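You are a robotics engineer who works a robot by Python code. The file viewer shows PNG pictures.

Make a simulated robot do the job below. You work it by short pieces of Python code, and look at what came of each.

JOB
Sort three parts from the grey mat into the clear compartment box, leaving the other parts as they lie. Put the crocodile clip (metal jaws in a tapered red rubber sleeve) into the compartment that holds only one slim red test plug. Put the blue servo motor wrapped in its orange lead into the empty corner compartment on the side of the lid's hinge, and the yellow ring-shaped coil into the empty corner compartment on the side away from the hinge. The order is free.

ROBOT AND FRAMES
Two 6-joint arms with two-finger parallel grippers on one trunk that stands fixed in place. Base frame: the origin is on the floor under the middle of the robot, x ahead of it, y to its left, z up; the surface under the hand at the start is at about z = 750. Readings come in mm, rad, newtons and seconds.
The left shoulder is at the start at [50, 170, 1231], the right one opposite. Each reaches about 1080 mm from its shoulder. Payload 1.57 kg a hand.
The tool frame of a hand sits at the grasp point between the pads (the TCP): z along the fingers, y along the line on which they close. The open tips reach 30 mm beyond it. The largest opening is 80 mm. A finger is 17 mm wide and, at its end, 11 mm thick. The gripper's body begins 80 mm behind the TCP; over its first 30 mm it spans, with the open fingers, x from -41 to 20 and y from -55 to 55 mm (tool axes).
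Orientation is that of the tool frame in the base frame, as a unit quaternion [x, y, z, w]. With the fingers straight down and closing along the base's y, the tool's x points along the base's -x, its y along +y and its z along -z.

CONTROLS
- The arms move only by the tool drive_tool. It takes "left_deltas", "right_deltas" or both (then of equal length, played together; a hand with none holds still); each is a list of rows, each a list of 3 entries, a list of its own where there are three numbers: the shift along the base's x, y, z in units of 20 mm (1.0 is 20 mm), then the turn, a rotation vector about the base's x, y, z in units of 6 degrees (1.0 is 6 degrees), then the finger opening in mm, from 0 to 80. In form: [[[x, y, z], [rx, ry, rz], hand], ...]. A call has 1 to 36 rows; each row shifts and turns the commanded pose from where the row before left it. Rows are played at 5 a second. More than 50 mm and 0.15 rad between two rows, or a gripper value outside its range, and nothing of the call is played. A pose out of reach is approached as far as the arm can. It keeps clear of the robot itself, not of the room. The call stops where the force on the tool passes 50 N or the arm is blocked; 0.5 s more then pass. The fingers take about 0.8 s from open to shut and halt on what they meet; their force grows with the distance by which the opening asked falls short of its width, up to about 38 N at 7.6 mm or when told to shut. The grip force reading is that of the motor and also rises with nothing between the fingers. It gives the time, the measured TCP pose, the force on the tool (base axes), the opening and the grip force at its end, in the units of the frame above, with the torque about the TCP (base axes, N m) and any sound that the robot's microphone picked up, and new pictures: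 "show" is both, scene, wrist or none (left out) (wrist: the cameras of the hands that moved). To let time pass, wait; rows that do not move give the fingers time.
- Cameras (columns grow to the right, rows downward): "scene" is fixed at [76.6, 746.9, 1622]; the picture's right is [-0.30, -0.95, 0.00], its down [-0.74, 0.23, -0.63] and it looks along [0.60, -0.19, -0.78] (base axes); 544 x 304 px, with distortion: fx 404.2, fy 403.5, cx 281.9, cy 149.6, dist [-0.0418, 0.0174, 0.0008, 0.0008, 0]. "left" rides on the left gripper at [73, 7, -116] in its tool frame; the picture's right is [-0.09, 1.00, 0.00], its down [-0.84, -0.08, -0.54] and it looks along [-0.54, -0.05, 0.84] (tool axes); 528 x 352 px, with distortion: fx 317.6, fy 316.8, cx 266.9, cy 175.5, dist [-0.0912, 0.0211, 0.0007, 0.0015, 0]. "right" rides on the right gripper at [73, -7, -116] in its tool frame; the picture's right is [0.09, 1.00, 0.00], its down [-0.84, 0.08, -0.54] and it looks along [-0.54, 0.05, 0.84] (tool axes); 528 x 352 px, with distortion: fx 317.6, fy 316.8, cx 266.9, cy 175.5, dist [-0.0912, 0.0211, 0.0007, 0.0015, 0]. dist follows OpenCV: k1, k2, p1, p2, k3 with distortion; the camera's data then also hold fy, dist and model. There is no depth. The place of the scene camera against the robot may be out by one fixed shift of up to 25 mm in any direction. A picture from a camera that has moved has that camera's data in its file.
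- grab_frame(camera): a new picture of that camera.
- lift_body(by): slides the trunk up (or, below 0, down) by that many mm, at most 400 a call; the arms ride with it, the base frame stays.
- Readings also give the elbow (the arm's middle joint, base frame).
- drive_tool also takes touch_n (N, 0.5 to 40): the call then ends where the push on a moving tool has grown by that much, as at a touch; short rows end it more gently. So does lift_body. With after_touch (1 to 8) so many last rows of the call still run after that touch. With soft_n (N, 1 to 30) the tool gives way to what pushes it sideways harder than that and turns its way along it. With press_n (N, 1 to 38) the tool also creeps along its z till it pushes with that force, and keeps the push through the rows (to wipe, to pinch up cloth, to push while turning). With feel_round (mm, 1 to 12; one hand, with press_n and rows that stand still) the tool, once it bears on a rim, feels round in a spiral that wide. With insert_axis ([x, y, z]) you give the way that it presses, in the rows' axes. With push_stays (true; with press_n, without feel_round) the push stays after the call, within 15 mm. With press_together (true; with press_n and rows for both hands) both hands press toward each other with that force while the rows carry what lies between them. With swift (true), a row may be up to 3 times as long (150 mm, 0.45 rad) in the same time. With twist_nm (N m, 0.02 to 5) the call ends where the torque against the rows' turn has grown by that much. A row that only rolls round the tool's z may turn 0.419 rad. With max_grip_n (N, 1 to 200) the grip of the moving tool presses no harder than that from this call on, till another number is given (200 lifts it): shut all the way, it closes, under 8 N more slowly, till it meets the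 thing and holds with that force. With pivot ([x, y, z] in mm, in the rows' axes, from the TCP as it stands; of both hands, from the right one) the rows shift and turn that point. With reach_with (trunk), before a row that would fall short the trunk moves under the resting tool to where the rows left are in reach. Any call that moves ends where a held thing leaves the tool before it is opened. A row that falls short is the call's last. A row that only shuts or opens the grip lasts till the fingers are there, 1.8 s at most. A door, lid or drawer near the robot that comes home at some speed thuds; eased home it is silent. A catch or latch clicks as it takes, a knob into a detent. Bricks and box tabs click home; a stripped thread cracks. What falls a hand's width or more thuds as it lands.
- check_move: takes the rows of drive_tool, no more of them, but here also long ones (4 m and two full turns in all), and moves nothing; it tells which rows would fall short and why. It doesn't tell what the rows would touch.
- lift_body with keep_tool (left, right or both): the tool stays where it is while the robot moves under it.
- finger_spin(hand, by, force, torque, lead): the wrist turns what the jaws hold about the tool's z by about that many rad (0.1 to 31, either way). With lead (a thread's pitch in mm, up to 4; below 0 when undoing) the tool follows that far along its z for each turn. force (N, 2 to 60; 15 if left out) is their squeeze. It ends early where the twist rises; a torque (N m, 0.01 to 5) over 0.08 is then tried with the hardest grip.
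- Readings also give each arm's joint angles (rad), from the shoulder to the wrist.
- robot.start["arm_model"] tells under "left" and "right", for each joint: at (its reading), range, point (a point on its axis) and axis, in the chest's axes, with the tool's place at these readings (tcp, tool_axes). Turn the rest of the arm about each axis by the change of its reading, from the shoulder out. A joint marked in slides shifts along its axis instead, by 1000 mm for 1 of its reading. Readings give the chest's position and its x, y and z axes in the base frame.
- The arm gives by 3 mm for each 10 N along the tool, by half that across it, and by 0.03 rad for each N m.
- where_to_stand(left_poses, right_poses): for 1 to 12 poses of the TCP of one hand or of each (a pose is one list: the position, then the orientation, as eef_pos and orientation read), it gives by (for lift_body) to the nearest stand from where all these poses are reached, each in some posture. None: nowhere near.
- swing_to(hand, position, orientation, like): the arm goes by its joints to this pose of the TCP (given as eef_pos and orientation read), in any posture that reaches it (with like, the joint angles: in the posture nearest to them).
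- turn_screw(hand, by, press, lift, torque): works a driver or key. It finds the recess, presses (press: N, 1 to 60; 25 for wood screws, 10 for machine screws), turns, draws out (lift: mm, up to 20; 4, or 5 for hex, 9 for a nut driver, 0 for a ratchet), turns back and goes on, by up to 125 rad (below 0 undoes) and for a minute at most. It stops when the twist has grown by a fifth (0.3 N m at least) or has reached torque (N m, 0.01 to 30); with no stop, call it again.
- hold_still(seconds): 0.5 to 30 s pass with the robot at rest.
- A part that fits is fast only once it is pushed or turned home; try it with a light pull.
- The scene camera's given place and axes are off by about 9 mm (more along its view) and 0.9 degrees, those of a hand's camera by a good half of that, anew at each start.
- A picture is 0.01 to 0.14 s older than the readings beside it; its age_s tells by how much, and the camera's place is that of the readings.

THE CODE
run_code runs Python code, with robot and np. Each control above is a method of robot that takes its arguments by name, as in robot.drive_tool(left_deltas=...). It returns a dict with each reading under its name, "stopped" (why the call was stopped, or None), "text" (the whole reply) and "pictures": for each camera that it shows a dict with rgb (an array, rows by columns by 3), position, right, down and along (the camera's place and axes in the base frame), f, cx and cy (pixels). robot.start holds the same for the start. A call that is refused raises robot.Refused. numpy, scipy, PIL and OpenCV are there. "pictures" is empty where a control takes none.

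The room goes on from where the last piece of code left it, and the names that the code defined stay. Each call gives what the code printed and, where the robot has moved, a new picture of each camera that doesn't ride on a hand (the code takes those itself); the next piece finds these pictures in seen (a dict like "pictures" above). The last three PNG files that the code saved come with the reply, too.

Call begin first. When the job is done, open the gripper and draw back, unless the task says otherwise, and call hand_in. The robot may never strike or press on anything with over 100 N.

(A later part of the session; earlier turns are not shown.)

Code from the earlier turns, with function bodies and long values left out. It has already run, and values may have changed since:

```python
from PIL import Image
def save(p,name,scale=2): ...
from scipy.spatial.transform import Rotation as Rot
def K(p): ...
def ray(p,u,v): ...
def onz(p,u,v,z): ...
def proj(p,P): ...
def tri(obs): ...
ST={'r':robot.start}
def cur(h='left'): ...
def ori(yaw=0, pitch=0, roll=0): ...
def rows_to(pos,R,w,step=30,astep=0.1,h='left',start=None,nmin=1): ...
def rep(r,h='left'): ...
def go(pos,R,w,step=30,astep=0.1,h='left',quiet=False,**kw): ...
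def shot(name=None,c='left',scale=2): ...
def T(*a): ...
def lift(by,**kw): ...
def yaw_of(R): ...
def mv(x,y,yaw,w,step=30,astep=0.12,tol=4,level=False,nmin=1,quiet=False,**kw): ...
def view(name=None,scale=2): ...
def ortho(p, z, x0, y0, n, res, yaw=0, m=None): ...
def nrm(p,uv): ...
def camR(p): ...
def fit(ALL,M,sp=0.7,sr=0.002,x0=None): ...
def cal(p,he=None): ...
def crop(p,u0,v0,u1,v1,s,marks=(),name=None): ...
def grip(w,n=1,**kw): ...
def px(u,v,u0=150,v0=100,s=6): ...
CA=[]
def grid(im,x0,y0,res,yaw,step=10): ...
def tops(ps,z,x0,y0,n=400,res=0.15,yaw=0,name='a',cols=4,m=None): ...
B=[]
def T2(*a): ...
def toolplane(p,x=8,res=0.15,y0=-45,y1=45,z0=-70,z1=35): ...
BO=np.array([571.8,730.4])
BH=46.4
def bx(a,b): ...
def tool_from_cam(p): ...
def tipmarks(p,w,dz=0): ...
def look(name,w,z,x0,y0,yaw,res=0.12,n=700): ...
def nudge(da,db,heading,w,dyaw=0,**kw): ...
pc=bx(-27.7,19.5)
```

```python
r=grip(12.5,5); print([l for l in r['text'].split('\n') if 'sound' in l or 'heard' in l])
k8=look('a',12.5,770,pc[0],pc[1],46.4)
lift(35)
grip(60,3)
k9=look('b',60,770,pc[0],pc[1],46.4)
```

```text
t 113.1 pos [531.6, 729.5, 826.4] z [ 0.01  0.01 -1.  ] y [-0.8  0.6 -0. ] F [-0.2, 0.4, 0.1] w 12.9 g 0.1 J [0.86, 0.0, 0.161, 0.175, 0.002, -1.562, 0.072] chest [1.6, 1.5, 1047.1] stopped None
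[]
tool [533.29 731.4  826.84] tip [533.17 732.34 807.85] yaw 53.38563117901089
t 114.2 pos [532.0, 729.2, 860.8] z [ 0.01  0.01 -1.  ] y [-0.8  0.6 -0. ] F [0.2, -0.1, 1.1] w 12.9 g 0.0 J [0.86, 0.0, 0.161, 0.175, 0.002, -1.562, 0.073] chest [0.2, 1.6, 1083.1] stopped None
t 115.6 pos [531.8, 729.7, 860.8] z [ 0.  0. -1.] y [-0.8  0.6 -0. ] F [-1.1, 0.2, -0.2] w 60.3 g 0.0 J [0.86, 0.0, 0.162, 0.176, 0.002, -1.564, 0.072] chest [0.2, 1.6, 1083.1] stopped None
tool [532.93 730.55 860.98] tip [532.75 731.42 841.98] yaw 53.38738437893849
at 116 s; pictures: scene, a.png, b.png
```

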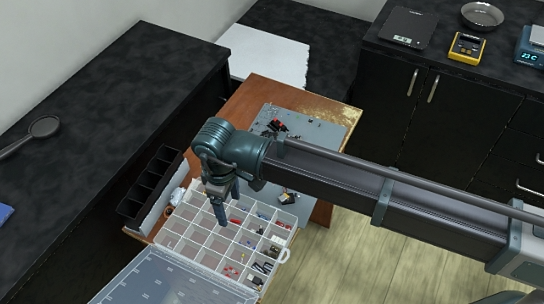

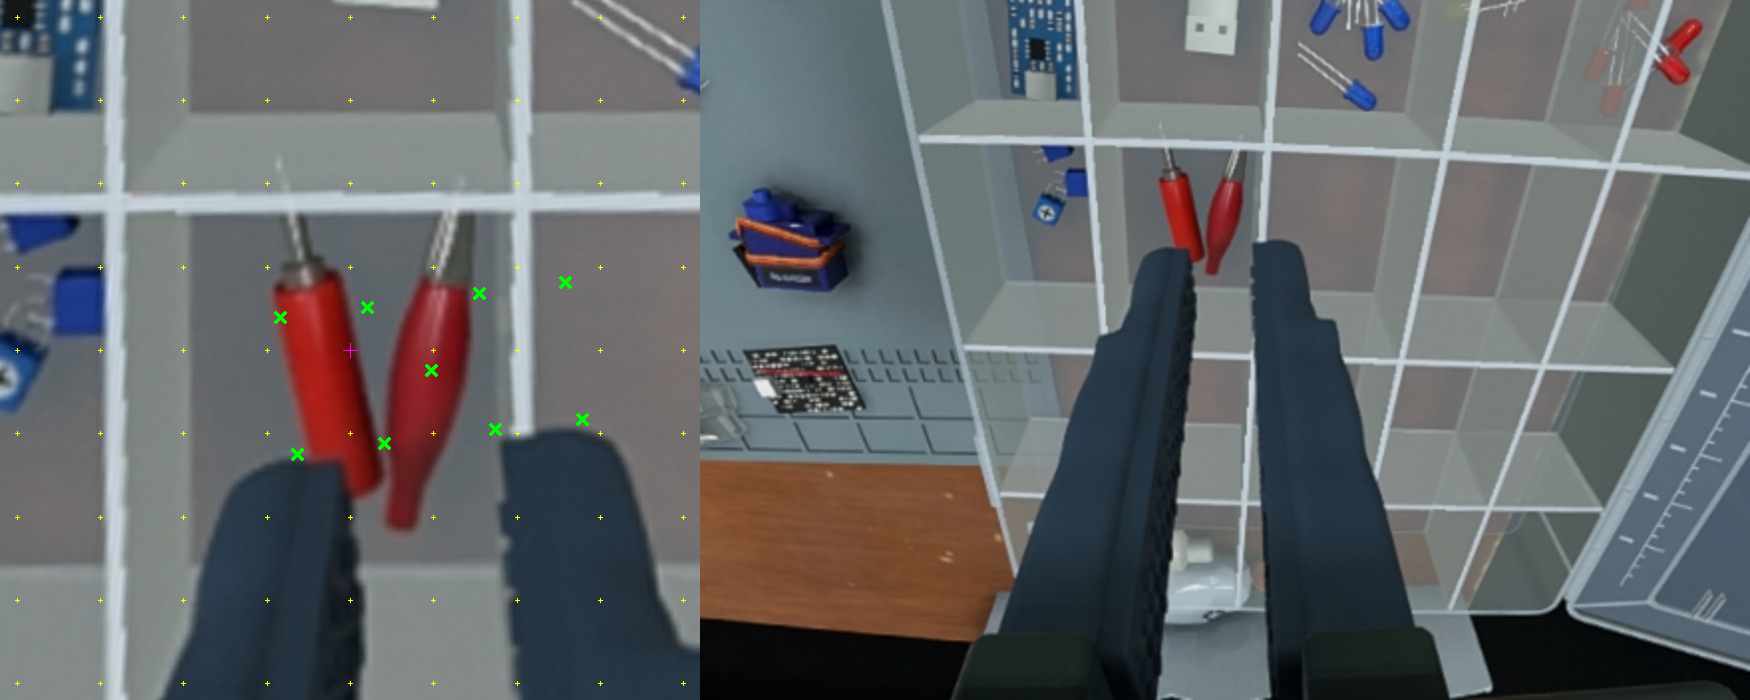

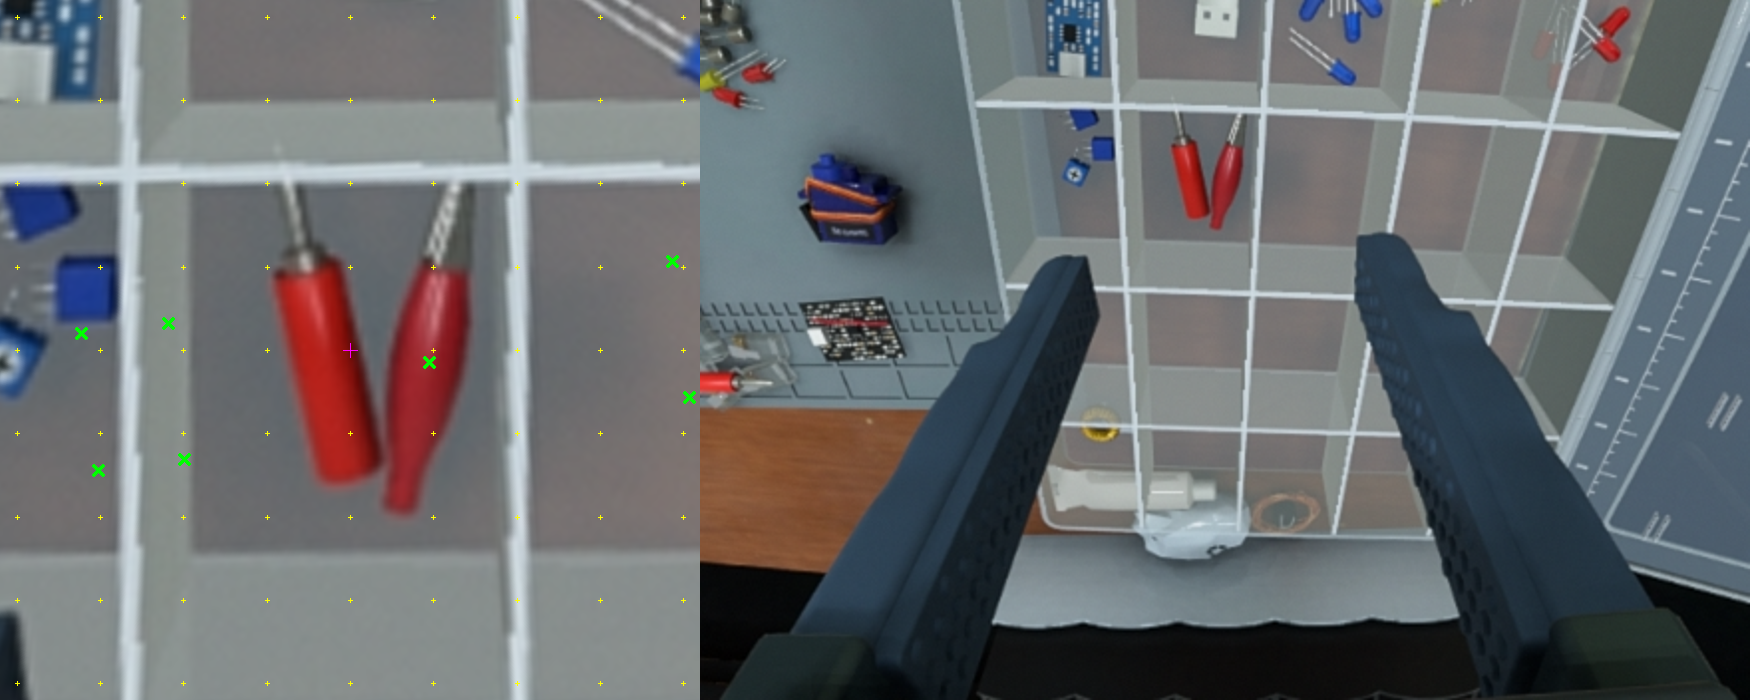

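```python
sc=np.array([634.,647.])
SV=[]
def hd(a): return np.array([np.cos(np.radians(a)),np.sin(np.radians(a))])
first=True
for yw,off in [(45,35),(45,-25),(135,30),(135,-25),(190,20),(-45,30),(-45,-25)]:
    t=sc+off*hd(yw)
    if yw==-45 and off==30: mv(sc[0],sc[1],70,80,tol=7,quiet=True)
    mv(t[0],t[1],yw,80,tol=7,quiet=True)
    if first: lift(-20); first=False
    ST['r']=robot.hold_still(seconds=0.5)
    SV.append(cal(view()))
tops(SV,778,sc[0],sc[1],n=450,res=0.125,yaw=45,name='a',cols=4)
ims=[]
for p in SV:
    u,v=proj(p,[sc[0],sc[1],772])[0].astype(int); v=max(v,45)
    ims.append(crop(p,u-45,v-45,u+45,v+45,5))
ims.append(ims[0]*0)
Image.fromarray(np.vstack([np.hstack(ims[:4]),np.hstack(ims[4:])])).save('b.png')
```

```text
t 118.1 pos [662.6, 672.1, 840.9] z [ 0.    0.01 -1.  ] y [-0.71  0.71  0.  ] F [0.0, -1.0, -0.6] w 80.3 g 0.1 J [0.686, 0.0, 0.188, 0.201, -0.003, -1.562, 0.101] chest [1.2, 1.0, 1063.2] stopped None
at 138 s; pictures: scene, a.png, b.png
```

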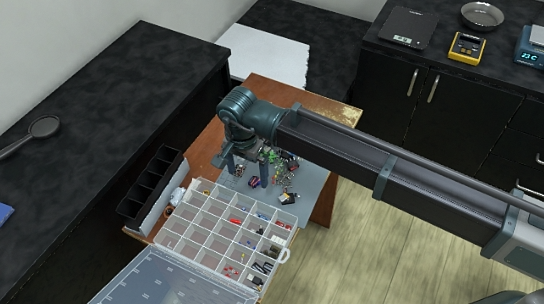

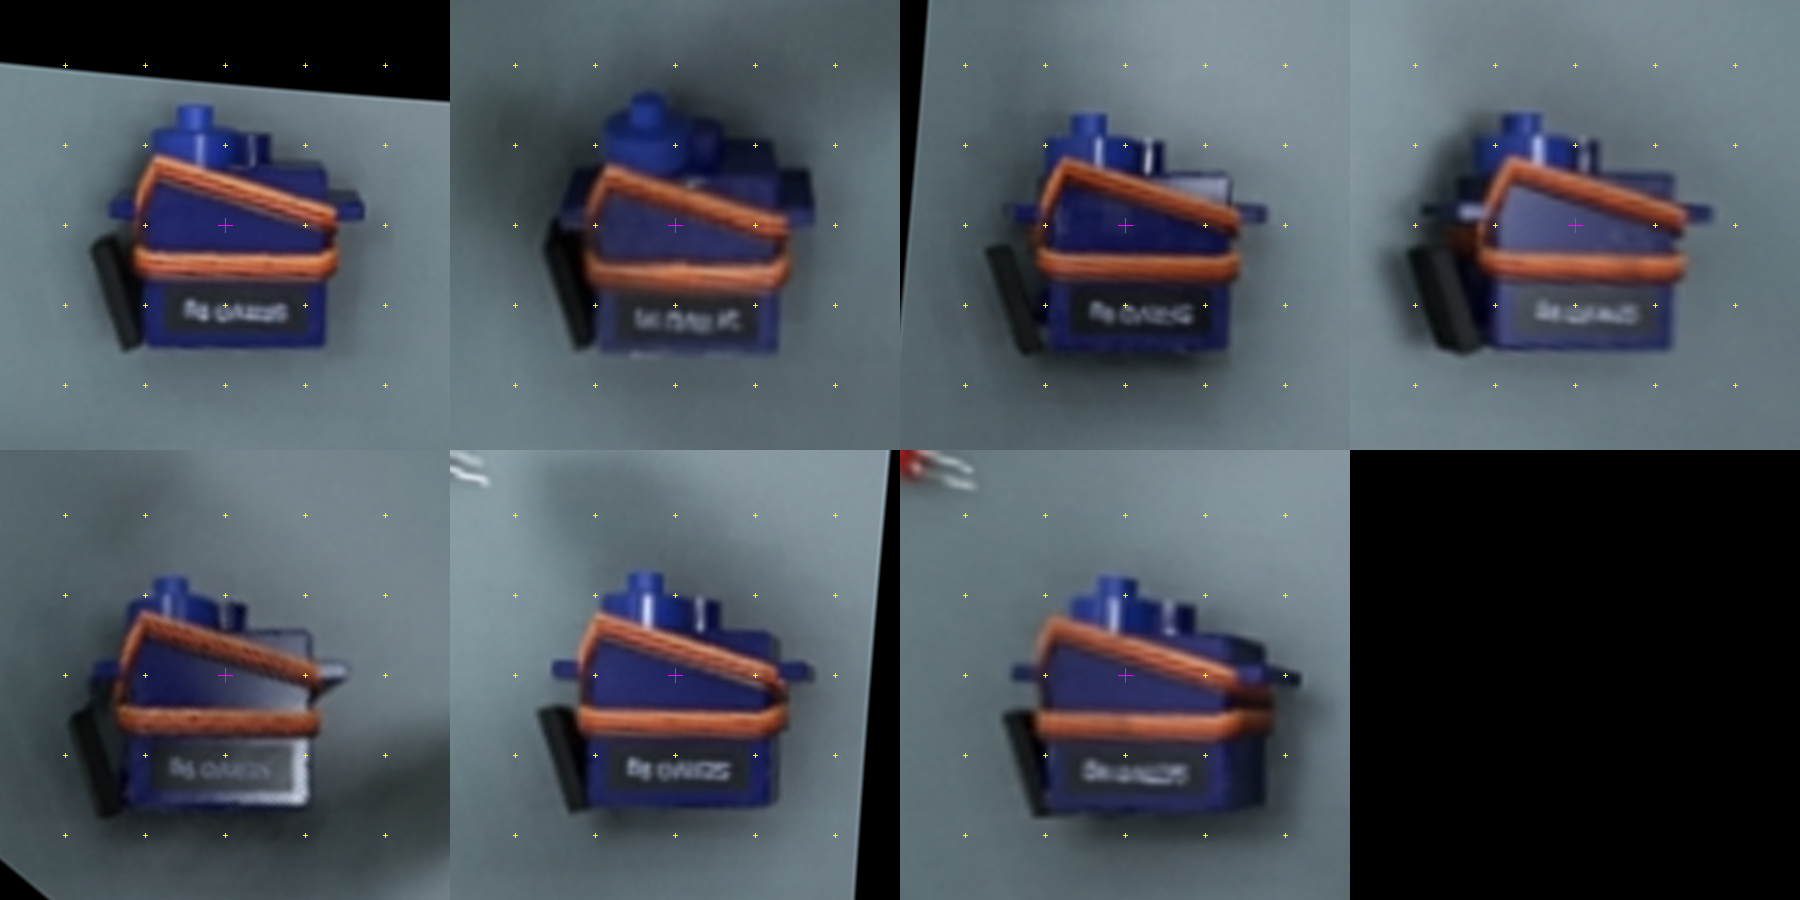

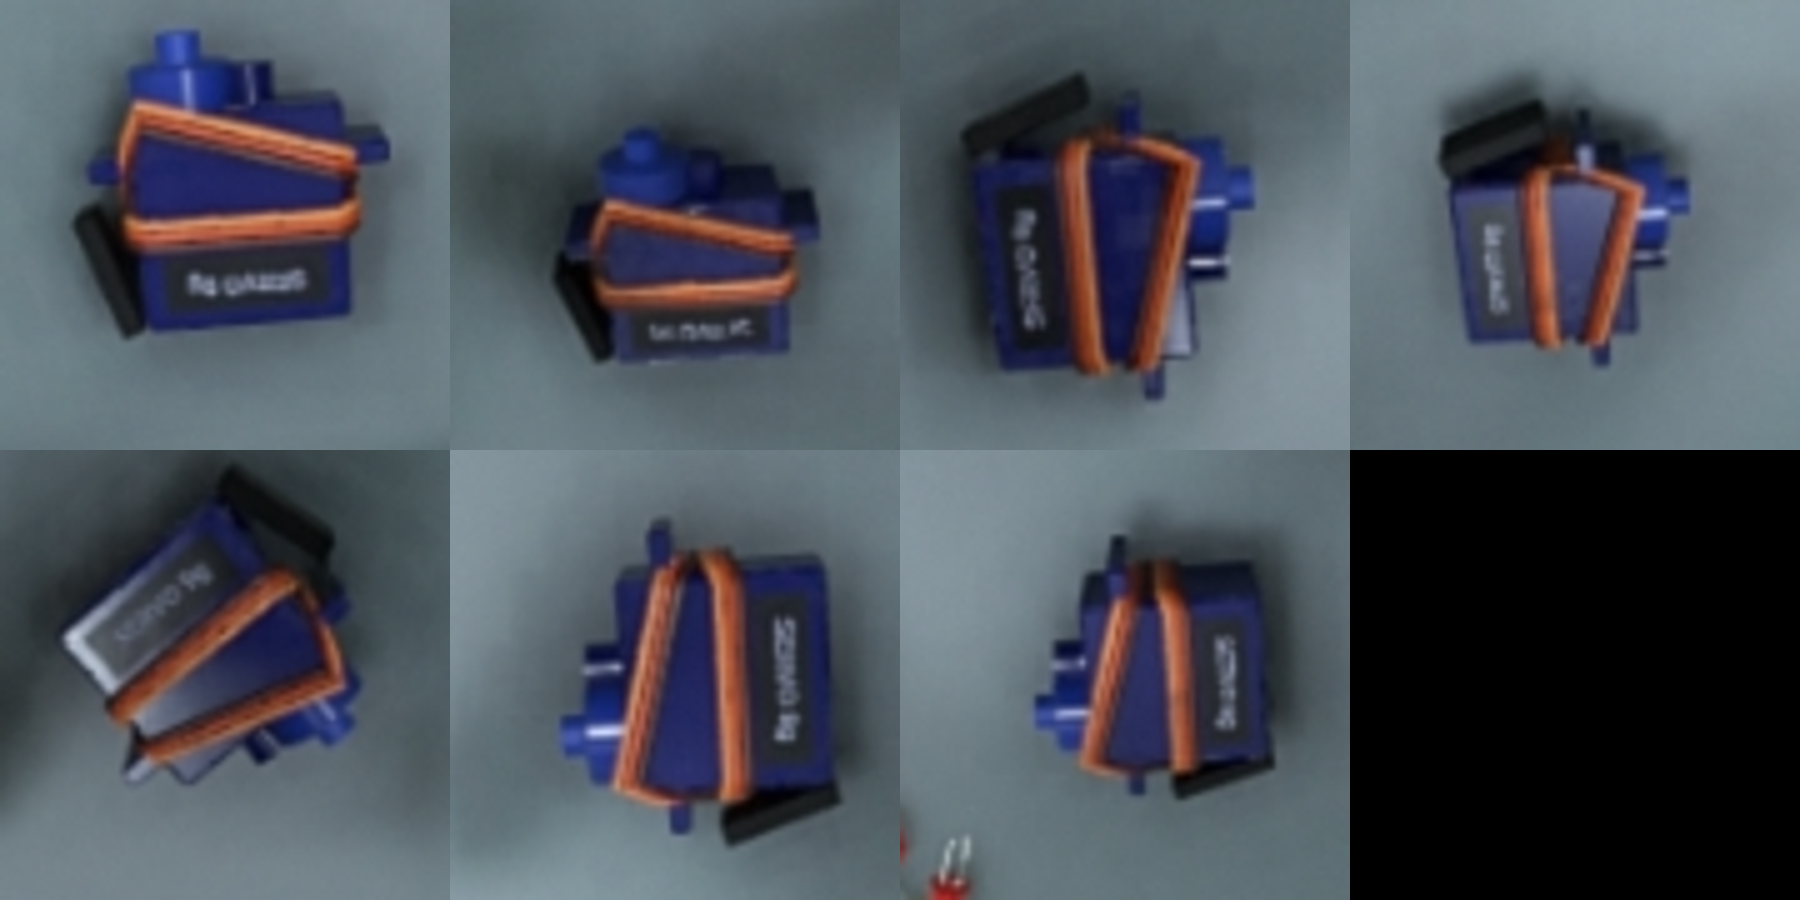

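```python
gp=sc+2.5*hd(45)+8.3*hd(135)
print(gp)
mv(sc[0],sc[1],45,40,tol=7,quiet=True)
mv(gp[0],gp[1],135,40,tol=7)
lift(-30)
s1=look('a',40,777,gp[0],gp[1],135)
```

```text
[629.9  654.64]
t 144.5 pos [628.2, 654.4, 841.7] z [-0.01  0.01 -1.  ] y [-0.7  -0.71  0.01] F [0.3, 0.1, -0.2] w 39.9 g 0.0 J [0.695, 0.0, 0.173, 0.182, -0.01, -1.574, 1.667] chest [1.2, 1.0, 1063.2] stopped None
t 145.5 pos [627.4, 653.7, 811.1] z [-0.01  0.01 -1.  ] y [-0.71 -0.71  0.  ] F [-0.1, -0.4, -0.3] w 39.9 g 0.0 J [0.695, 0.0, 0.173, 0.182, -0.01, -1.574, 1.663] chest [0.9, 0.1, 1032.4] stopped None
tool [628.61 655.18 812.56] tip [627.55 655.15 793.57] yaw 135.11243088420693
at 146 s; pictures: scene, a.png
```

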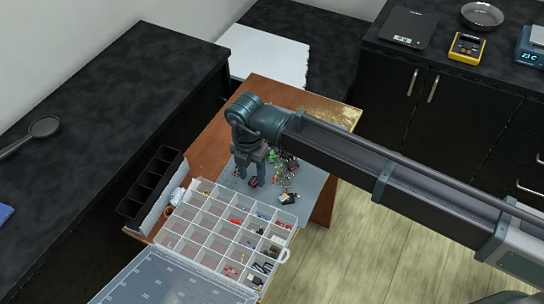

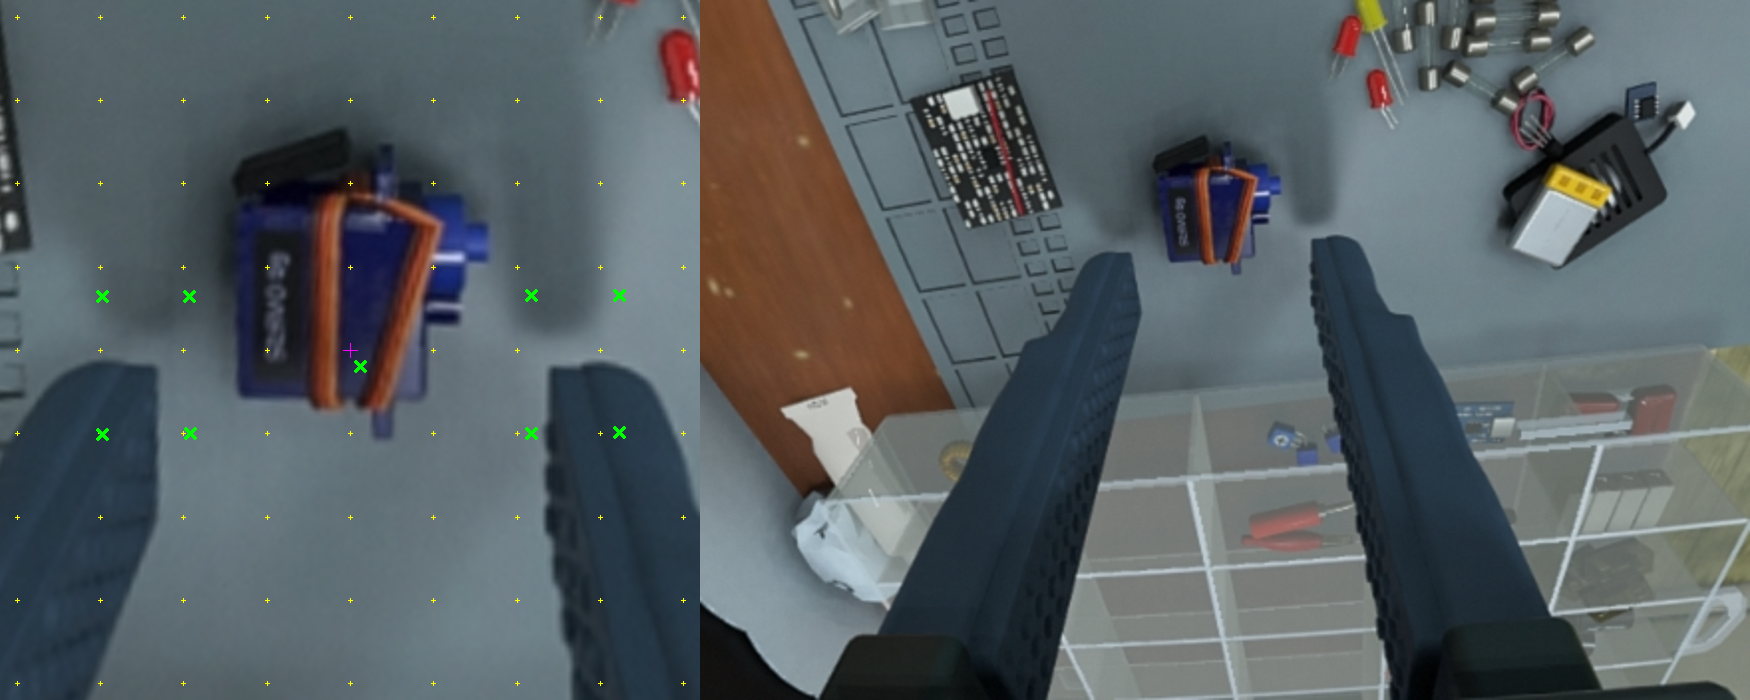

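```python
nudge(-0.8,-1.1,135,40)
r=lift(-25,touch_n=2.5)
s2=look('a',40,771,gp[0],gp[1],135)
```

```text
t 146.0 pos [628.8, 654.8, 811.3] z [-0.01  0.01 -1.  ] y [-0.71 -0.71  0.  ] F [-0.3, 0.0, 0.1] w 39.9 g 0.0 J [0.693, 0.0, 0.173, 0.182, -0.01, -1.574, 1.663] chest [1.0, 0.1, 1032.5] stopped None
t 148.0 pos [629.7, 653.7, 786.0] z [-0.01  0.01 -1.  ] y [-0.71 -0.71  0.  ] F [0.0, 0.1, -0.4] w 39.9 g 0.2 J [0.693, 0.0, 0.173, 0.182, -0.01, -1.574, 1.665] chest [2.1, 1.2, 1007.3] stopped None
tool [630.02 653.43 786.59] tip [628.97 653.42 767.6 ] yaw 135.07601974010169
at 148 s; pictures: scene, a.png
```

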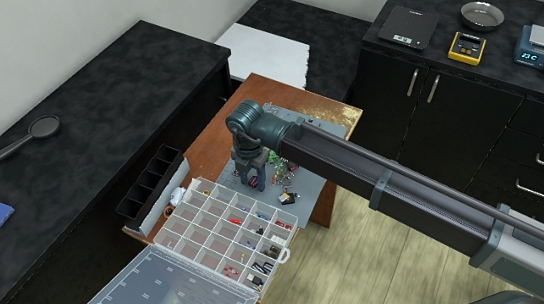

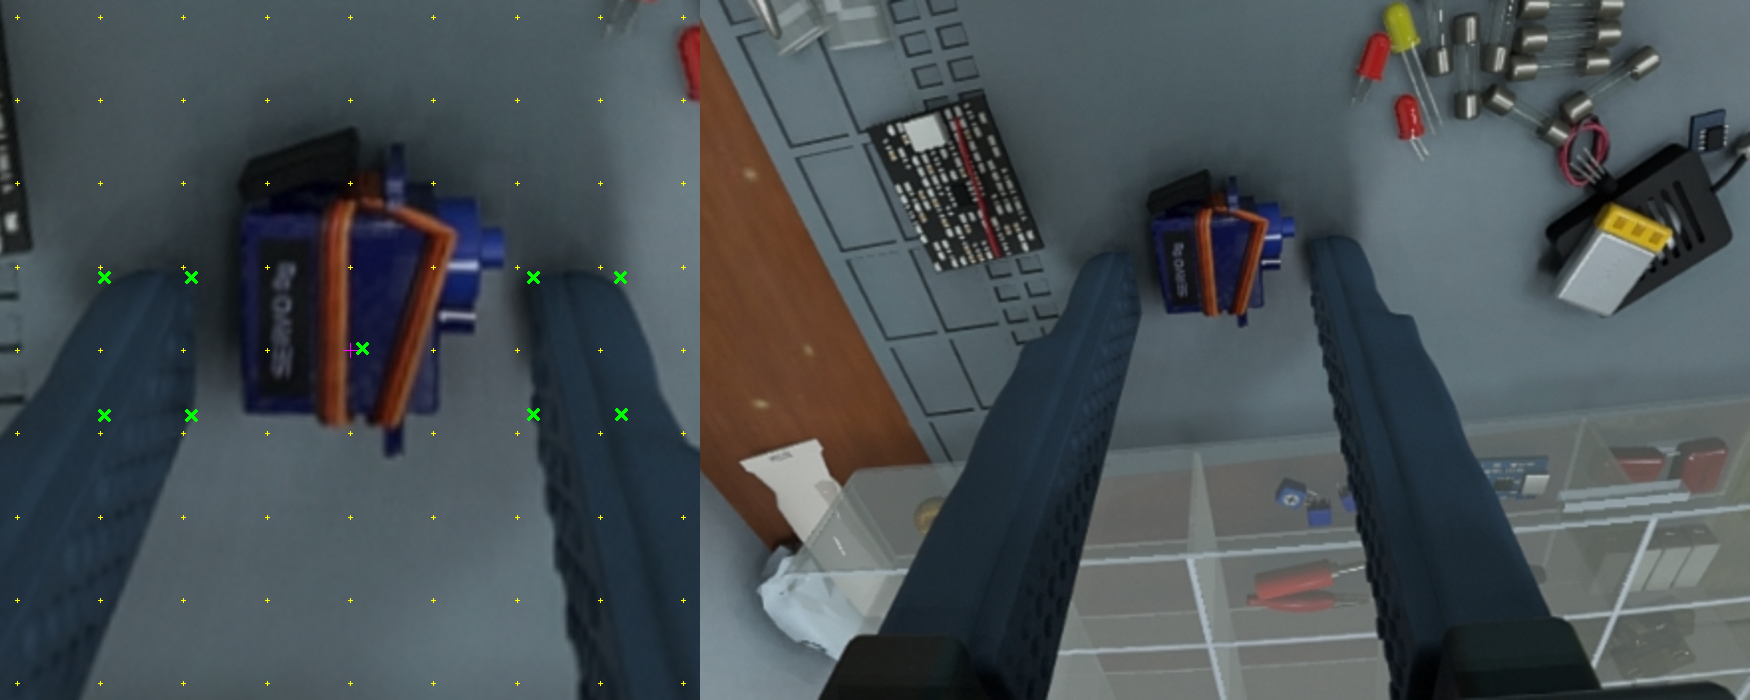

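```python
nudge(0.6,0,135,40)
r=grip(0,1,max_grip_n=12)
r=grip(0,3)
s3=look('a',r['left_width'],771,gp[0],gp[1],135)
```

```text
t 148.5 pos [627.7, 655.8, 786.5] z [-0.01  0.01 -1.  ] y [-0.71 -0.71  0.  ] F [0.2, 0.7, 0.1] w 39.9 g 0.1 J [0.695, 0.0, 0.173, 0.182, -0.01, -1.574, 1.663] chest [2.0, 1.2, 1007.5] stopped None
t 150.1 pos [627.7, 655.4, 786.5] z [-0.01  0.   -1.  ] y [-0.71 -0.71  0.  ] F [0.8, -0.2, 0.0] w 25.9 g 10.9 J [0.695, 0.0, 0.173, 0.182, -0.009, -1.573, 1.662] chest [2.0, 1.2, 1007.4] stopped None
t 150.8 pos [627.6, 655.6, 786.5] z [-0.01  0.   -1.  ] y [-0.71 -0.71  0.  ] F [1.0, 0.0, -0.4] w 25.9 g 10.7 J [0.695, 0.0, 0.173, 0.182, -0.009, -1.573, 1.662] chest [2.0, 1.2, 1007.4] stopped None
tool [630.39 655.69 787.  ] tip [629.37 655.68 768.01] yaw 135.10386311068143
at 151 s; pictures: scene, a.png
```

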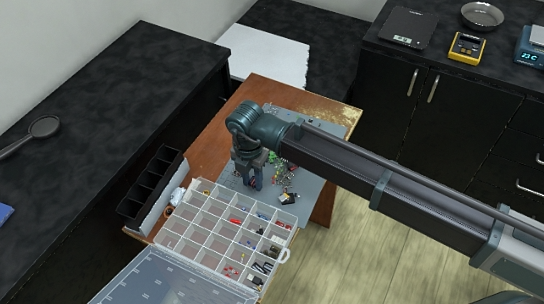

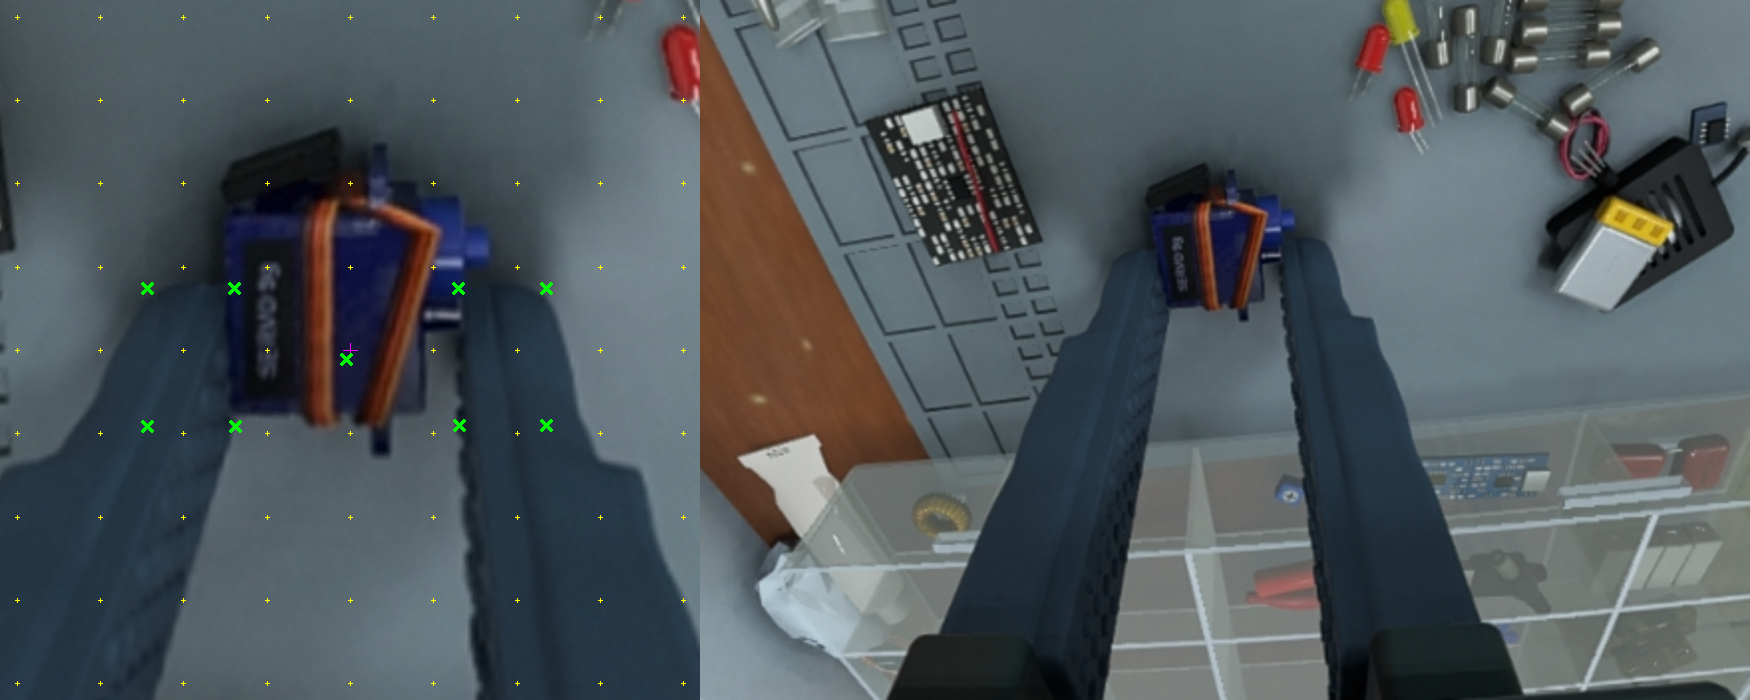

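```python
lift(20)
s4=look('a',26,791,gp[0],gp[1],135)
print('lid',T2((CA[3],955,400,2),(B[3],958,242,2)),T2((CA[3],980,312,2),(B[3],999,62,2)),T2((CA[3],899,304,2),(B[3],856,64,2)),T2((CA[4],1515,172,3),(B[3],958,242,2)))
lift(45)
```

```text
t 151.6 pos [629.2, 655.6, 806.5] z [-0.01  0.01 -1.  ] y [-0.71 -0.71  0.  ] F [0.0, -0.1, 0.3] w 25.9 g 10.4 J [0.695, 0.0, 0.173, 0.182, -0.009, -1.573, 1.662] chest [1.5, 0.8, 1028.3] stopped None
tool [629.67 655.79 808.18] tip [628.69 655.76 789.18] yaw 135.10222285046
lid (array([448.84, 946.74, 860.24]), [18.33, 18.33]) (array([411.11, 915.06, 851.67]), [18.3, 18.3]) (array([438.17, 880.51, 855.63]), [17.88, 17.88]) (array([459.72, 956.3 , 829.46]), [0.43, 0.43])
t 152.8 pos [629.9, 654.6, 849.9] z [-0.01  0.01 -1.  ] y [-0.71 -0.71  0.  ] F [-0.6, 0.2, -0.4] w 25.9 g 10.5 J [0.695, 0.0, 0.173, 0.182, -0.009, -1.573, 1.662] chest [1.8, 1.5, 1071.4] stopped None
at 153 s; pictures: scene, a.png
```

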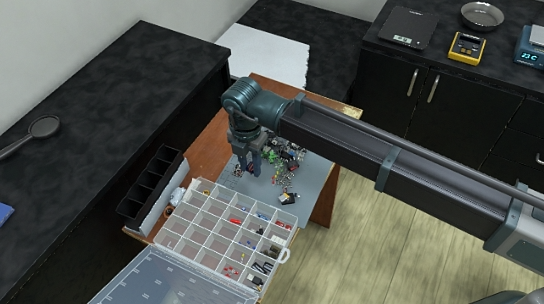

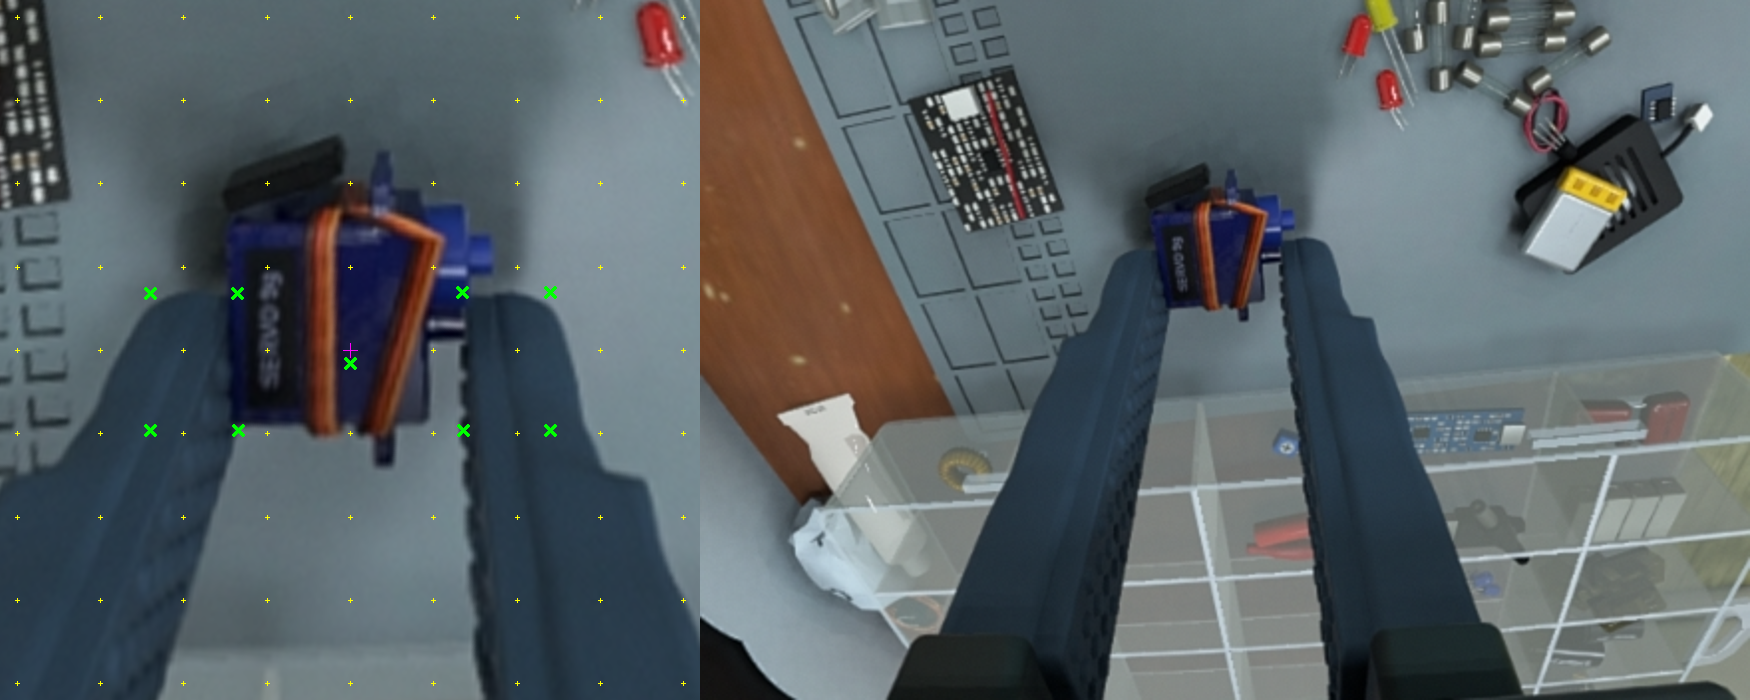

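```python
for Xp,e in [T2((CA[3],899,304,2),(B[3],999,62,2)),T2((CA[3],822,298,2),(B[3],856,64,2))]:
    d=Xp[:2]-BO; print(d@hd(BH),d@hd(BH+90),Xp[2],e)
sp=bx(82,136.5); st=bx(82,136.5+9.0)
lift(8)
mv(st[0],st[1],136.4,0,step=20,astep=0.08,tol=7)
lift(-24)
s5=look('a',26,803.5,sp[0],sp[1],136.4)
```

```text
26.856103002489448 231.97860202389583 835.9983765243805 [0.42, 0.42]
27.072003496620653 196.17840062795017 821.9431950299593 [0.6, 0.6]
t 153.4 pos [628.0, 655.1, 858.5] z [-0.01  0.   -1.  ] y [-0.71 -0.71  0.  ] F [0.2, -0.5, -1.0] w 25.9 g 10.2 J [0.695, 0.0, 0.173, 0.182, -0.009, -1.573, 1.662] chest [0.9, 0.9, 1080.4] stopped None
t 155.1 pos [576.0, 772.5, 858.3] z [-0.01  0.   -1.  ] y [-0.7  -0.71  0.  ] F [0.4, -0.8, 0.1] w 25.9 g 10.5 J [0.852, 0.0, 0.195, 0.204, -0.009, -1.573, 1.517] chest [0.9, 1.3, 1080.1] stopped None
clock: 155.1
left_eef_pos: [576.0, 772.5, 858.3]
left_orientation: [0.926, -0.378, -0.004, 0.0]
left_ft_force: [0.4, -0.8, 0.1]
left_wrist_torque: [-0.03, -0.02, 0.02]
left_width: 25.9
left_grasp_force: 10.5
left_joint angles: [0.852, 0.0, 0.195, 0.204, -0.009, -1.573, 1.517]
left_elbow: [512.0, 694.5, 1080.3]
left hand out of reach, approached as far as the arm can: row 7 (row 7: the arm can't take that pose from this posture; short by 10.0 mm and 0.0 rad)
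right_eef_pos: [497.0, -199.8, 859.4]
right_orientation: [0.0, 1.0, 0.0, -0.001]
right_ft_force: [0.1, -0.1, 0.8]
right_wrist_torque: [0.02, -0.03, -0.01]
right_width: 79.9
right_grasp_force: 0.1
right_joint angles: [0.066, 0.0, 0.003, 0.044, 0.0, -1.573, -0.068]
right_elbow: [396.4, -192.6, 1082.3]
left joints allow a turn about the tool's z of: [4.538, -1.396]
trunk travel left (down, up): [-586.0, 384.0]
chest position: [0.9, 1.3, 1080.1]
chest axes: [[1.0, -0.0001, -0.001], [0.0001, 1.0, -0.0011], [0.001, 0.0011, 1.0]]
Traceback (most recent call last):
  File "code39", line 6, in <module>
    mv(st[0],st[1],136.4,0,step=20,astep=0.08,tol=7)
    ~~^^^^^^^^^^^^^^^^^^^^^^^^^^^^^^^^^^^^^^^^^^^^^^
  File "code11", line 14, in mv
    print(r['text']); raise RuntimeError('not arrived')
                      ^^^^^^^^^^^^^^^^^^^^^^^^^^^^^^^^^
RuntimeError: not arrived
at 155 s; pictures: scene
```

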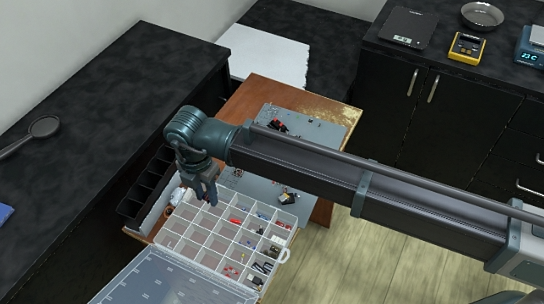

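```python
p0,Rc=cur()
R=Rot.from_euler('z',136.4-yaw_of(Rc),degrees=True)*Rc
print(st,robot.check_move(left_deltas=rows_to([st[0],st[1],p0[2]],R,0,15))['text'])
mv(st[0],st[1],136.4,0,step=15,astep=0.08,tol=7)
s5=look('a',26,803.5,sp[0],sp[1],136.4)
```

```text
[522.98 890.12] every row is in reach
t 156.0 pos [557.9, 814.3, 857.8] z [-0.01  0.   -1.  ] y [-0.69 -0.72  0.  ] F [0.8, -0.1, 0.3] w 25.9 g 10.3 J [0.901, 0.0, 0.206, 0.213, -0.009, -1.574, 1.475] chest [0.9, 1.3, 1080.1] stopped None
clock: 156.0
left_eef_pos: [557.9, 814.3, 857.8]
left_orientation: [0.928, -0.373, -0.005, 0.0]
left_ft_force: [0.8, -0.1, 0.3]
left_wrist_torque: [0.02, 0.0, 0.01]
left_width: 25.9
left_grasp_force: 10.3
left_joint angles: [0.901, 0.0, 0.206, 0.213, -0.009, -1.574, 1.475]
left_elbow: [495.0, 735.5, 1080.9]
left hand out of reach, approached as far as the arm can: row 4 (row 4: the arm can't take that pose from this posture; short by 14.0 mm and 0.0 rad)
right_eef_pos: [497.0, -199.9, 859.4]
right_orientation: [0.0, 1.0, 0.0, -0.001]
right_ft_force: [-0.9, -0.4, 0.1]
right_wrist_torque: [0.04, 0.02, -0.03]
right_width: 79.9
right_grasp_force: 0.0
right_joint angles: [0.068, 0.0, 0.003, 0.044, 0.0, -1.573, -0.068]
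right_elbow: [396.4, -192.6, 1082.3]
left joints allow a turn about the tool's z of: [4.363, -1.396]
trunk travel left (down, up): [-586.0, 384.0]
chest position: [0.9, 1.3, 1080.1]
chest axes: [[1.0, -0.0001, -0.001], [0.0001, 1.0, -0.001], [0.001, 0.001, 1.0]]
Traceback (most recent call last):
  File "code40", line 5, in <module>
    mv(st[0],st[1],136.4,0,step=15,astep=0.08,tol=7)
    ~~^^^^^^^^^^^^^^^^^^^^^^^^^^^^^^^^^^^^^^^^^^^^^^
  File "code11", line 14, in mv
    print(r['text']); raise RuntimeError('not arrived')
                      ^^^^^^^^^^^^^^^^^^^^^^^^^^^^^^^^^
RuntimeError: not arrived
at 156 s; pictures: scene
```

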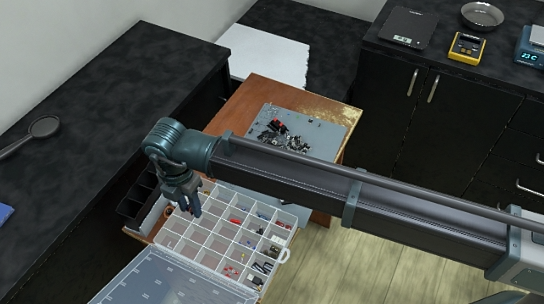

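```python
for i in range(6):
    p0,Rc=cur()
    if np.linalg.norm(p0[:2]-st)<3: break
    r=robot.drive_tool(left_deltas=rows_to([st[0],st[1],p0[2]],ori(136.4),0,15)); ST['r']=r; rep(r)
    print([l for l in r['text'].split('\n') if 'reach' in l])
    if r['stopped']: break
s5=look('a',26,803.5,sp[0],sp[1],136.4)
```

```text
t 157.8 pos [523.7, 890.4, 859.4] z [-0.  0. -1.] y [-0.69 -0.72  0.  ] F [-0.2, 0.4, -0.5] w 25.9 g 10.5 J [0.99, 0.0, 0.227, 0.234, -0.002, -1.571, 1.388] chest [0.9, 1.3, 1080.1] stopped None
[]
tool [524.14 891.35 859.02] tip [523.25 891.2  840.02] yaw 136.04076394410944
at 158 s; pictures: scene, a.png
```

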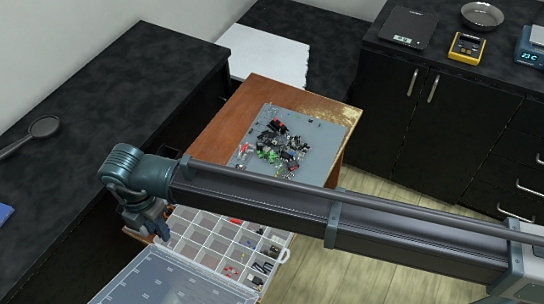

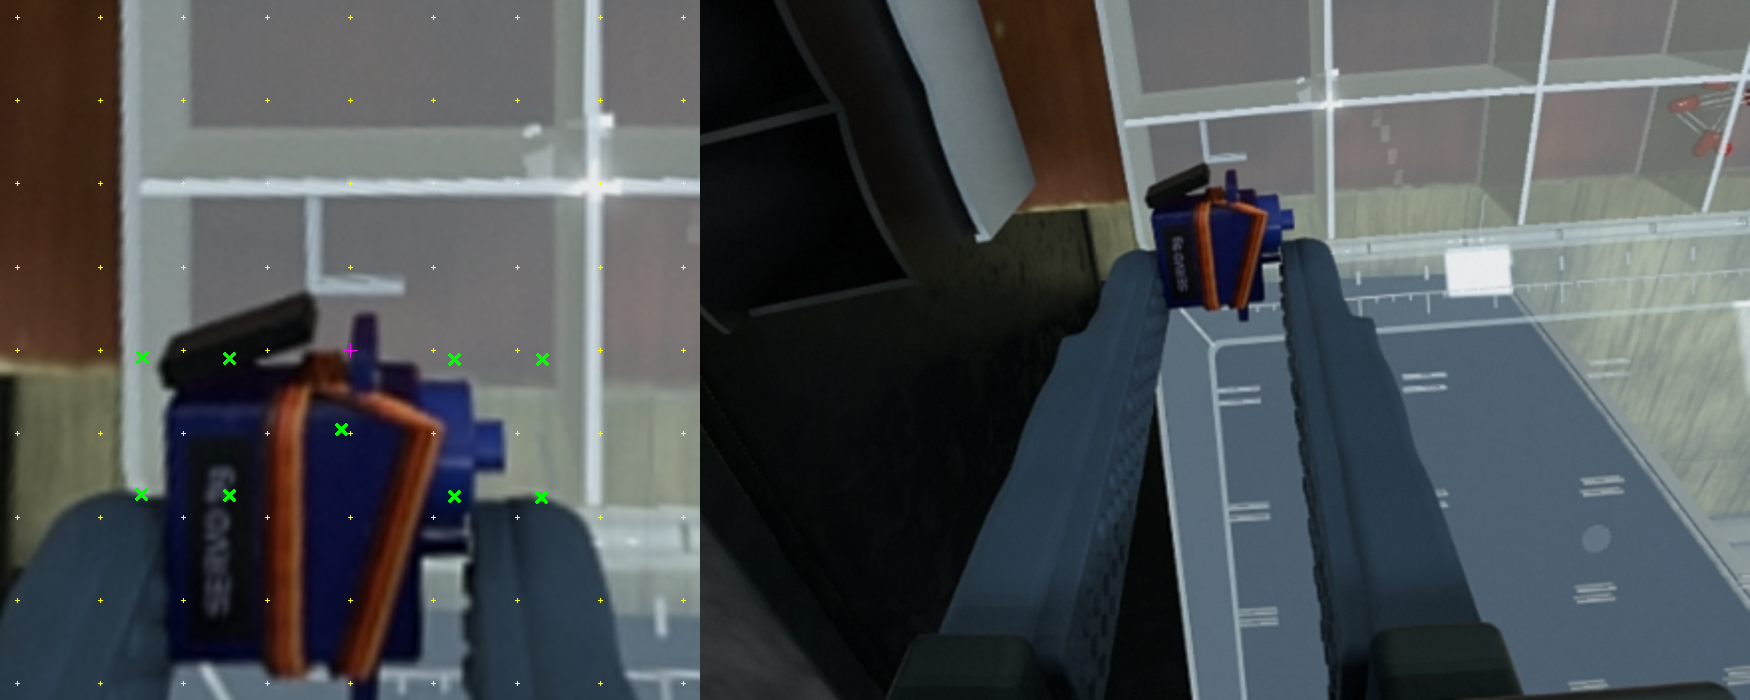

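```python
nudge(-0.3,2.8,136.4,0,dyaw=0.4)
r=lift(-26,touch_n=2)
s6=look('a',26,803.5,sp[0],sp[1],136.4)
```

```text
t 158.6 pos [522.3, 888.0, 858.1] z [-0. -0. -1.] y [-0.68 -0.73  0.  ] F [-0.9, 0.1, -0.8] w 25.9 g 10.8 J [0.99, 0.0, 0.225, 0.232, -0.002, -1.573, 1.396] chest [0.9, 1.4, 1080.1] stopped None
t 160.8 pos [521.5, 887.6, 833.2] z [-0. -0. -1.] y [-0.68 -0.73  0.  ] F [0.4, -0.3, 0.3] w 25.9 g 10.7 J [0.99, 0.0, 0.225, 0.232, -0.002, -1.573, 1.396] chest [1.5, 2.5, 1053.7] stopped None
tool [523.7  887.36 832.39] tip [522.79 887.17 813.4 ] yaw 136.655116253938
at 161 s; pictures: scene, a.png
```

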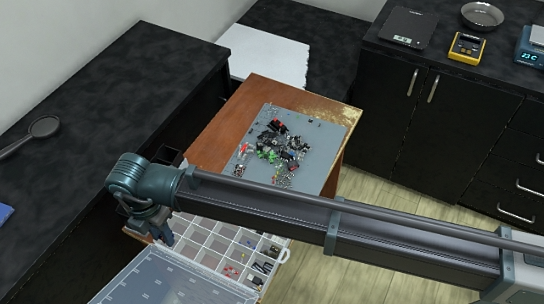

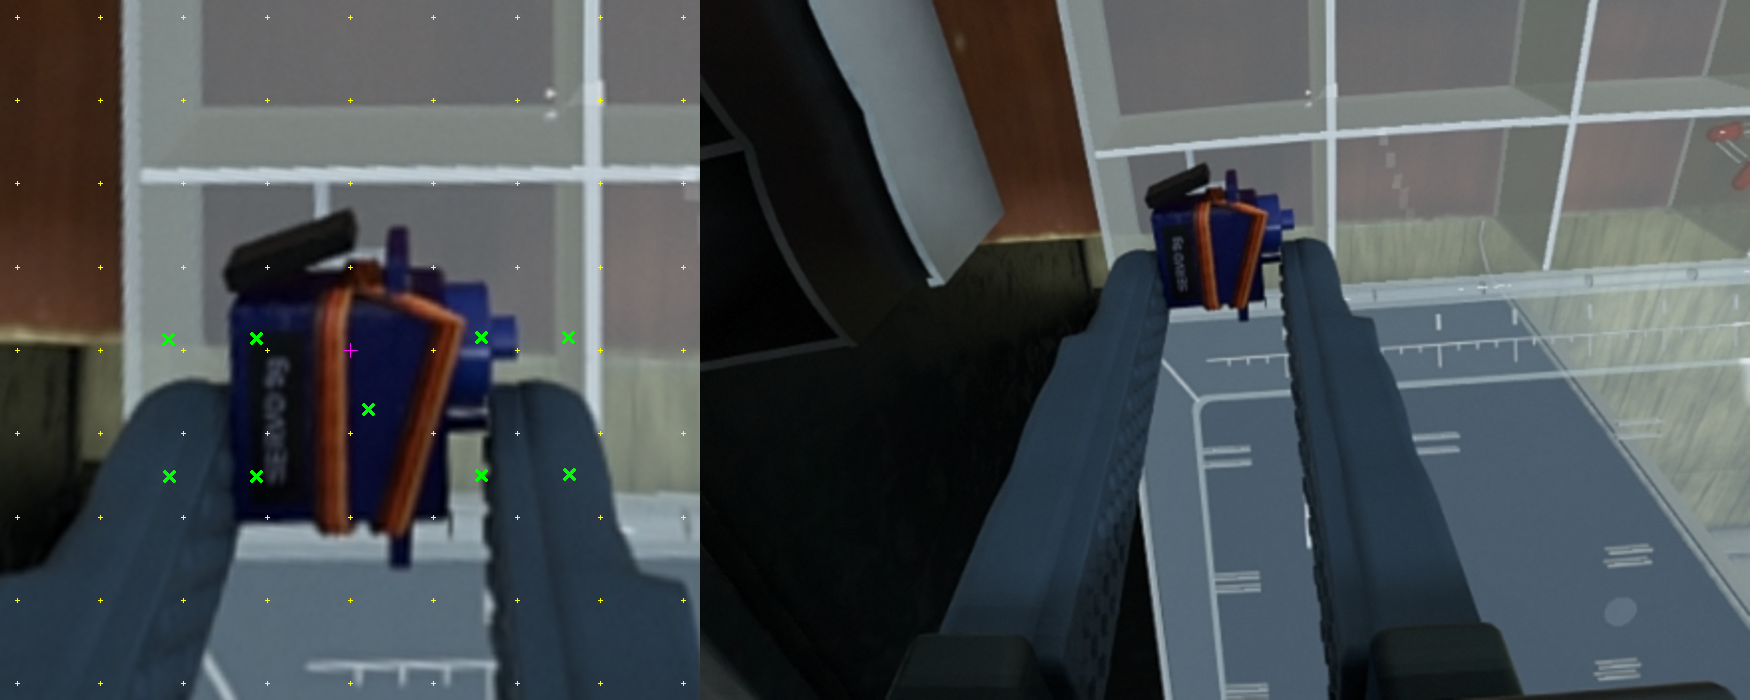

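```python
r=lift(-16,touch_n=2)
s7=look('a',26,803.5,sp[0],sp[1],136.4)
```

```text
t 162.6 pos [521.9, 886.1, 816.6] z [-0. -0. -1.] y [-0.68 -0.73  0.  ] F [0.9, -0.8, 0.3] w 25.9 g 10.6 J [0.988, 0.0, 0.225, 0.232, -0.002, -1.573, 1.396] chest [1.5, 1.2, 1037.8] stopped None
tool [522.11 886.74 817.62] tip [521.19 886.55 798.63] yaw 136.5724442020403
at 163 s; pictures: scene, a.png
```

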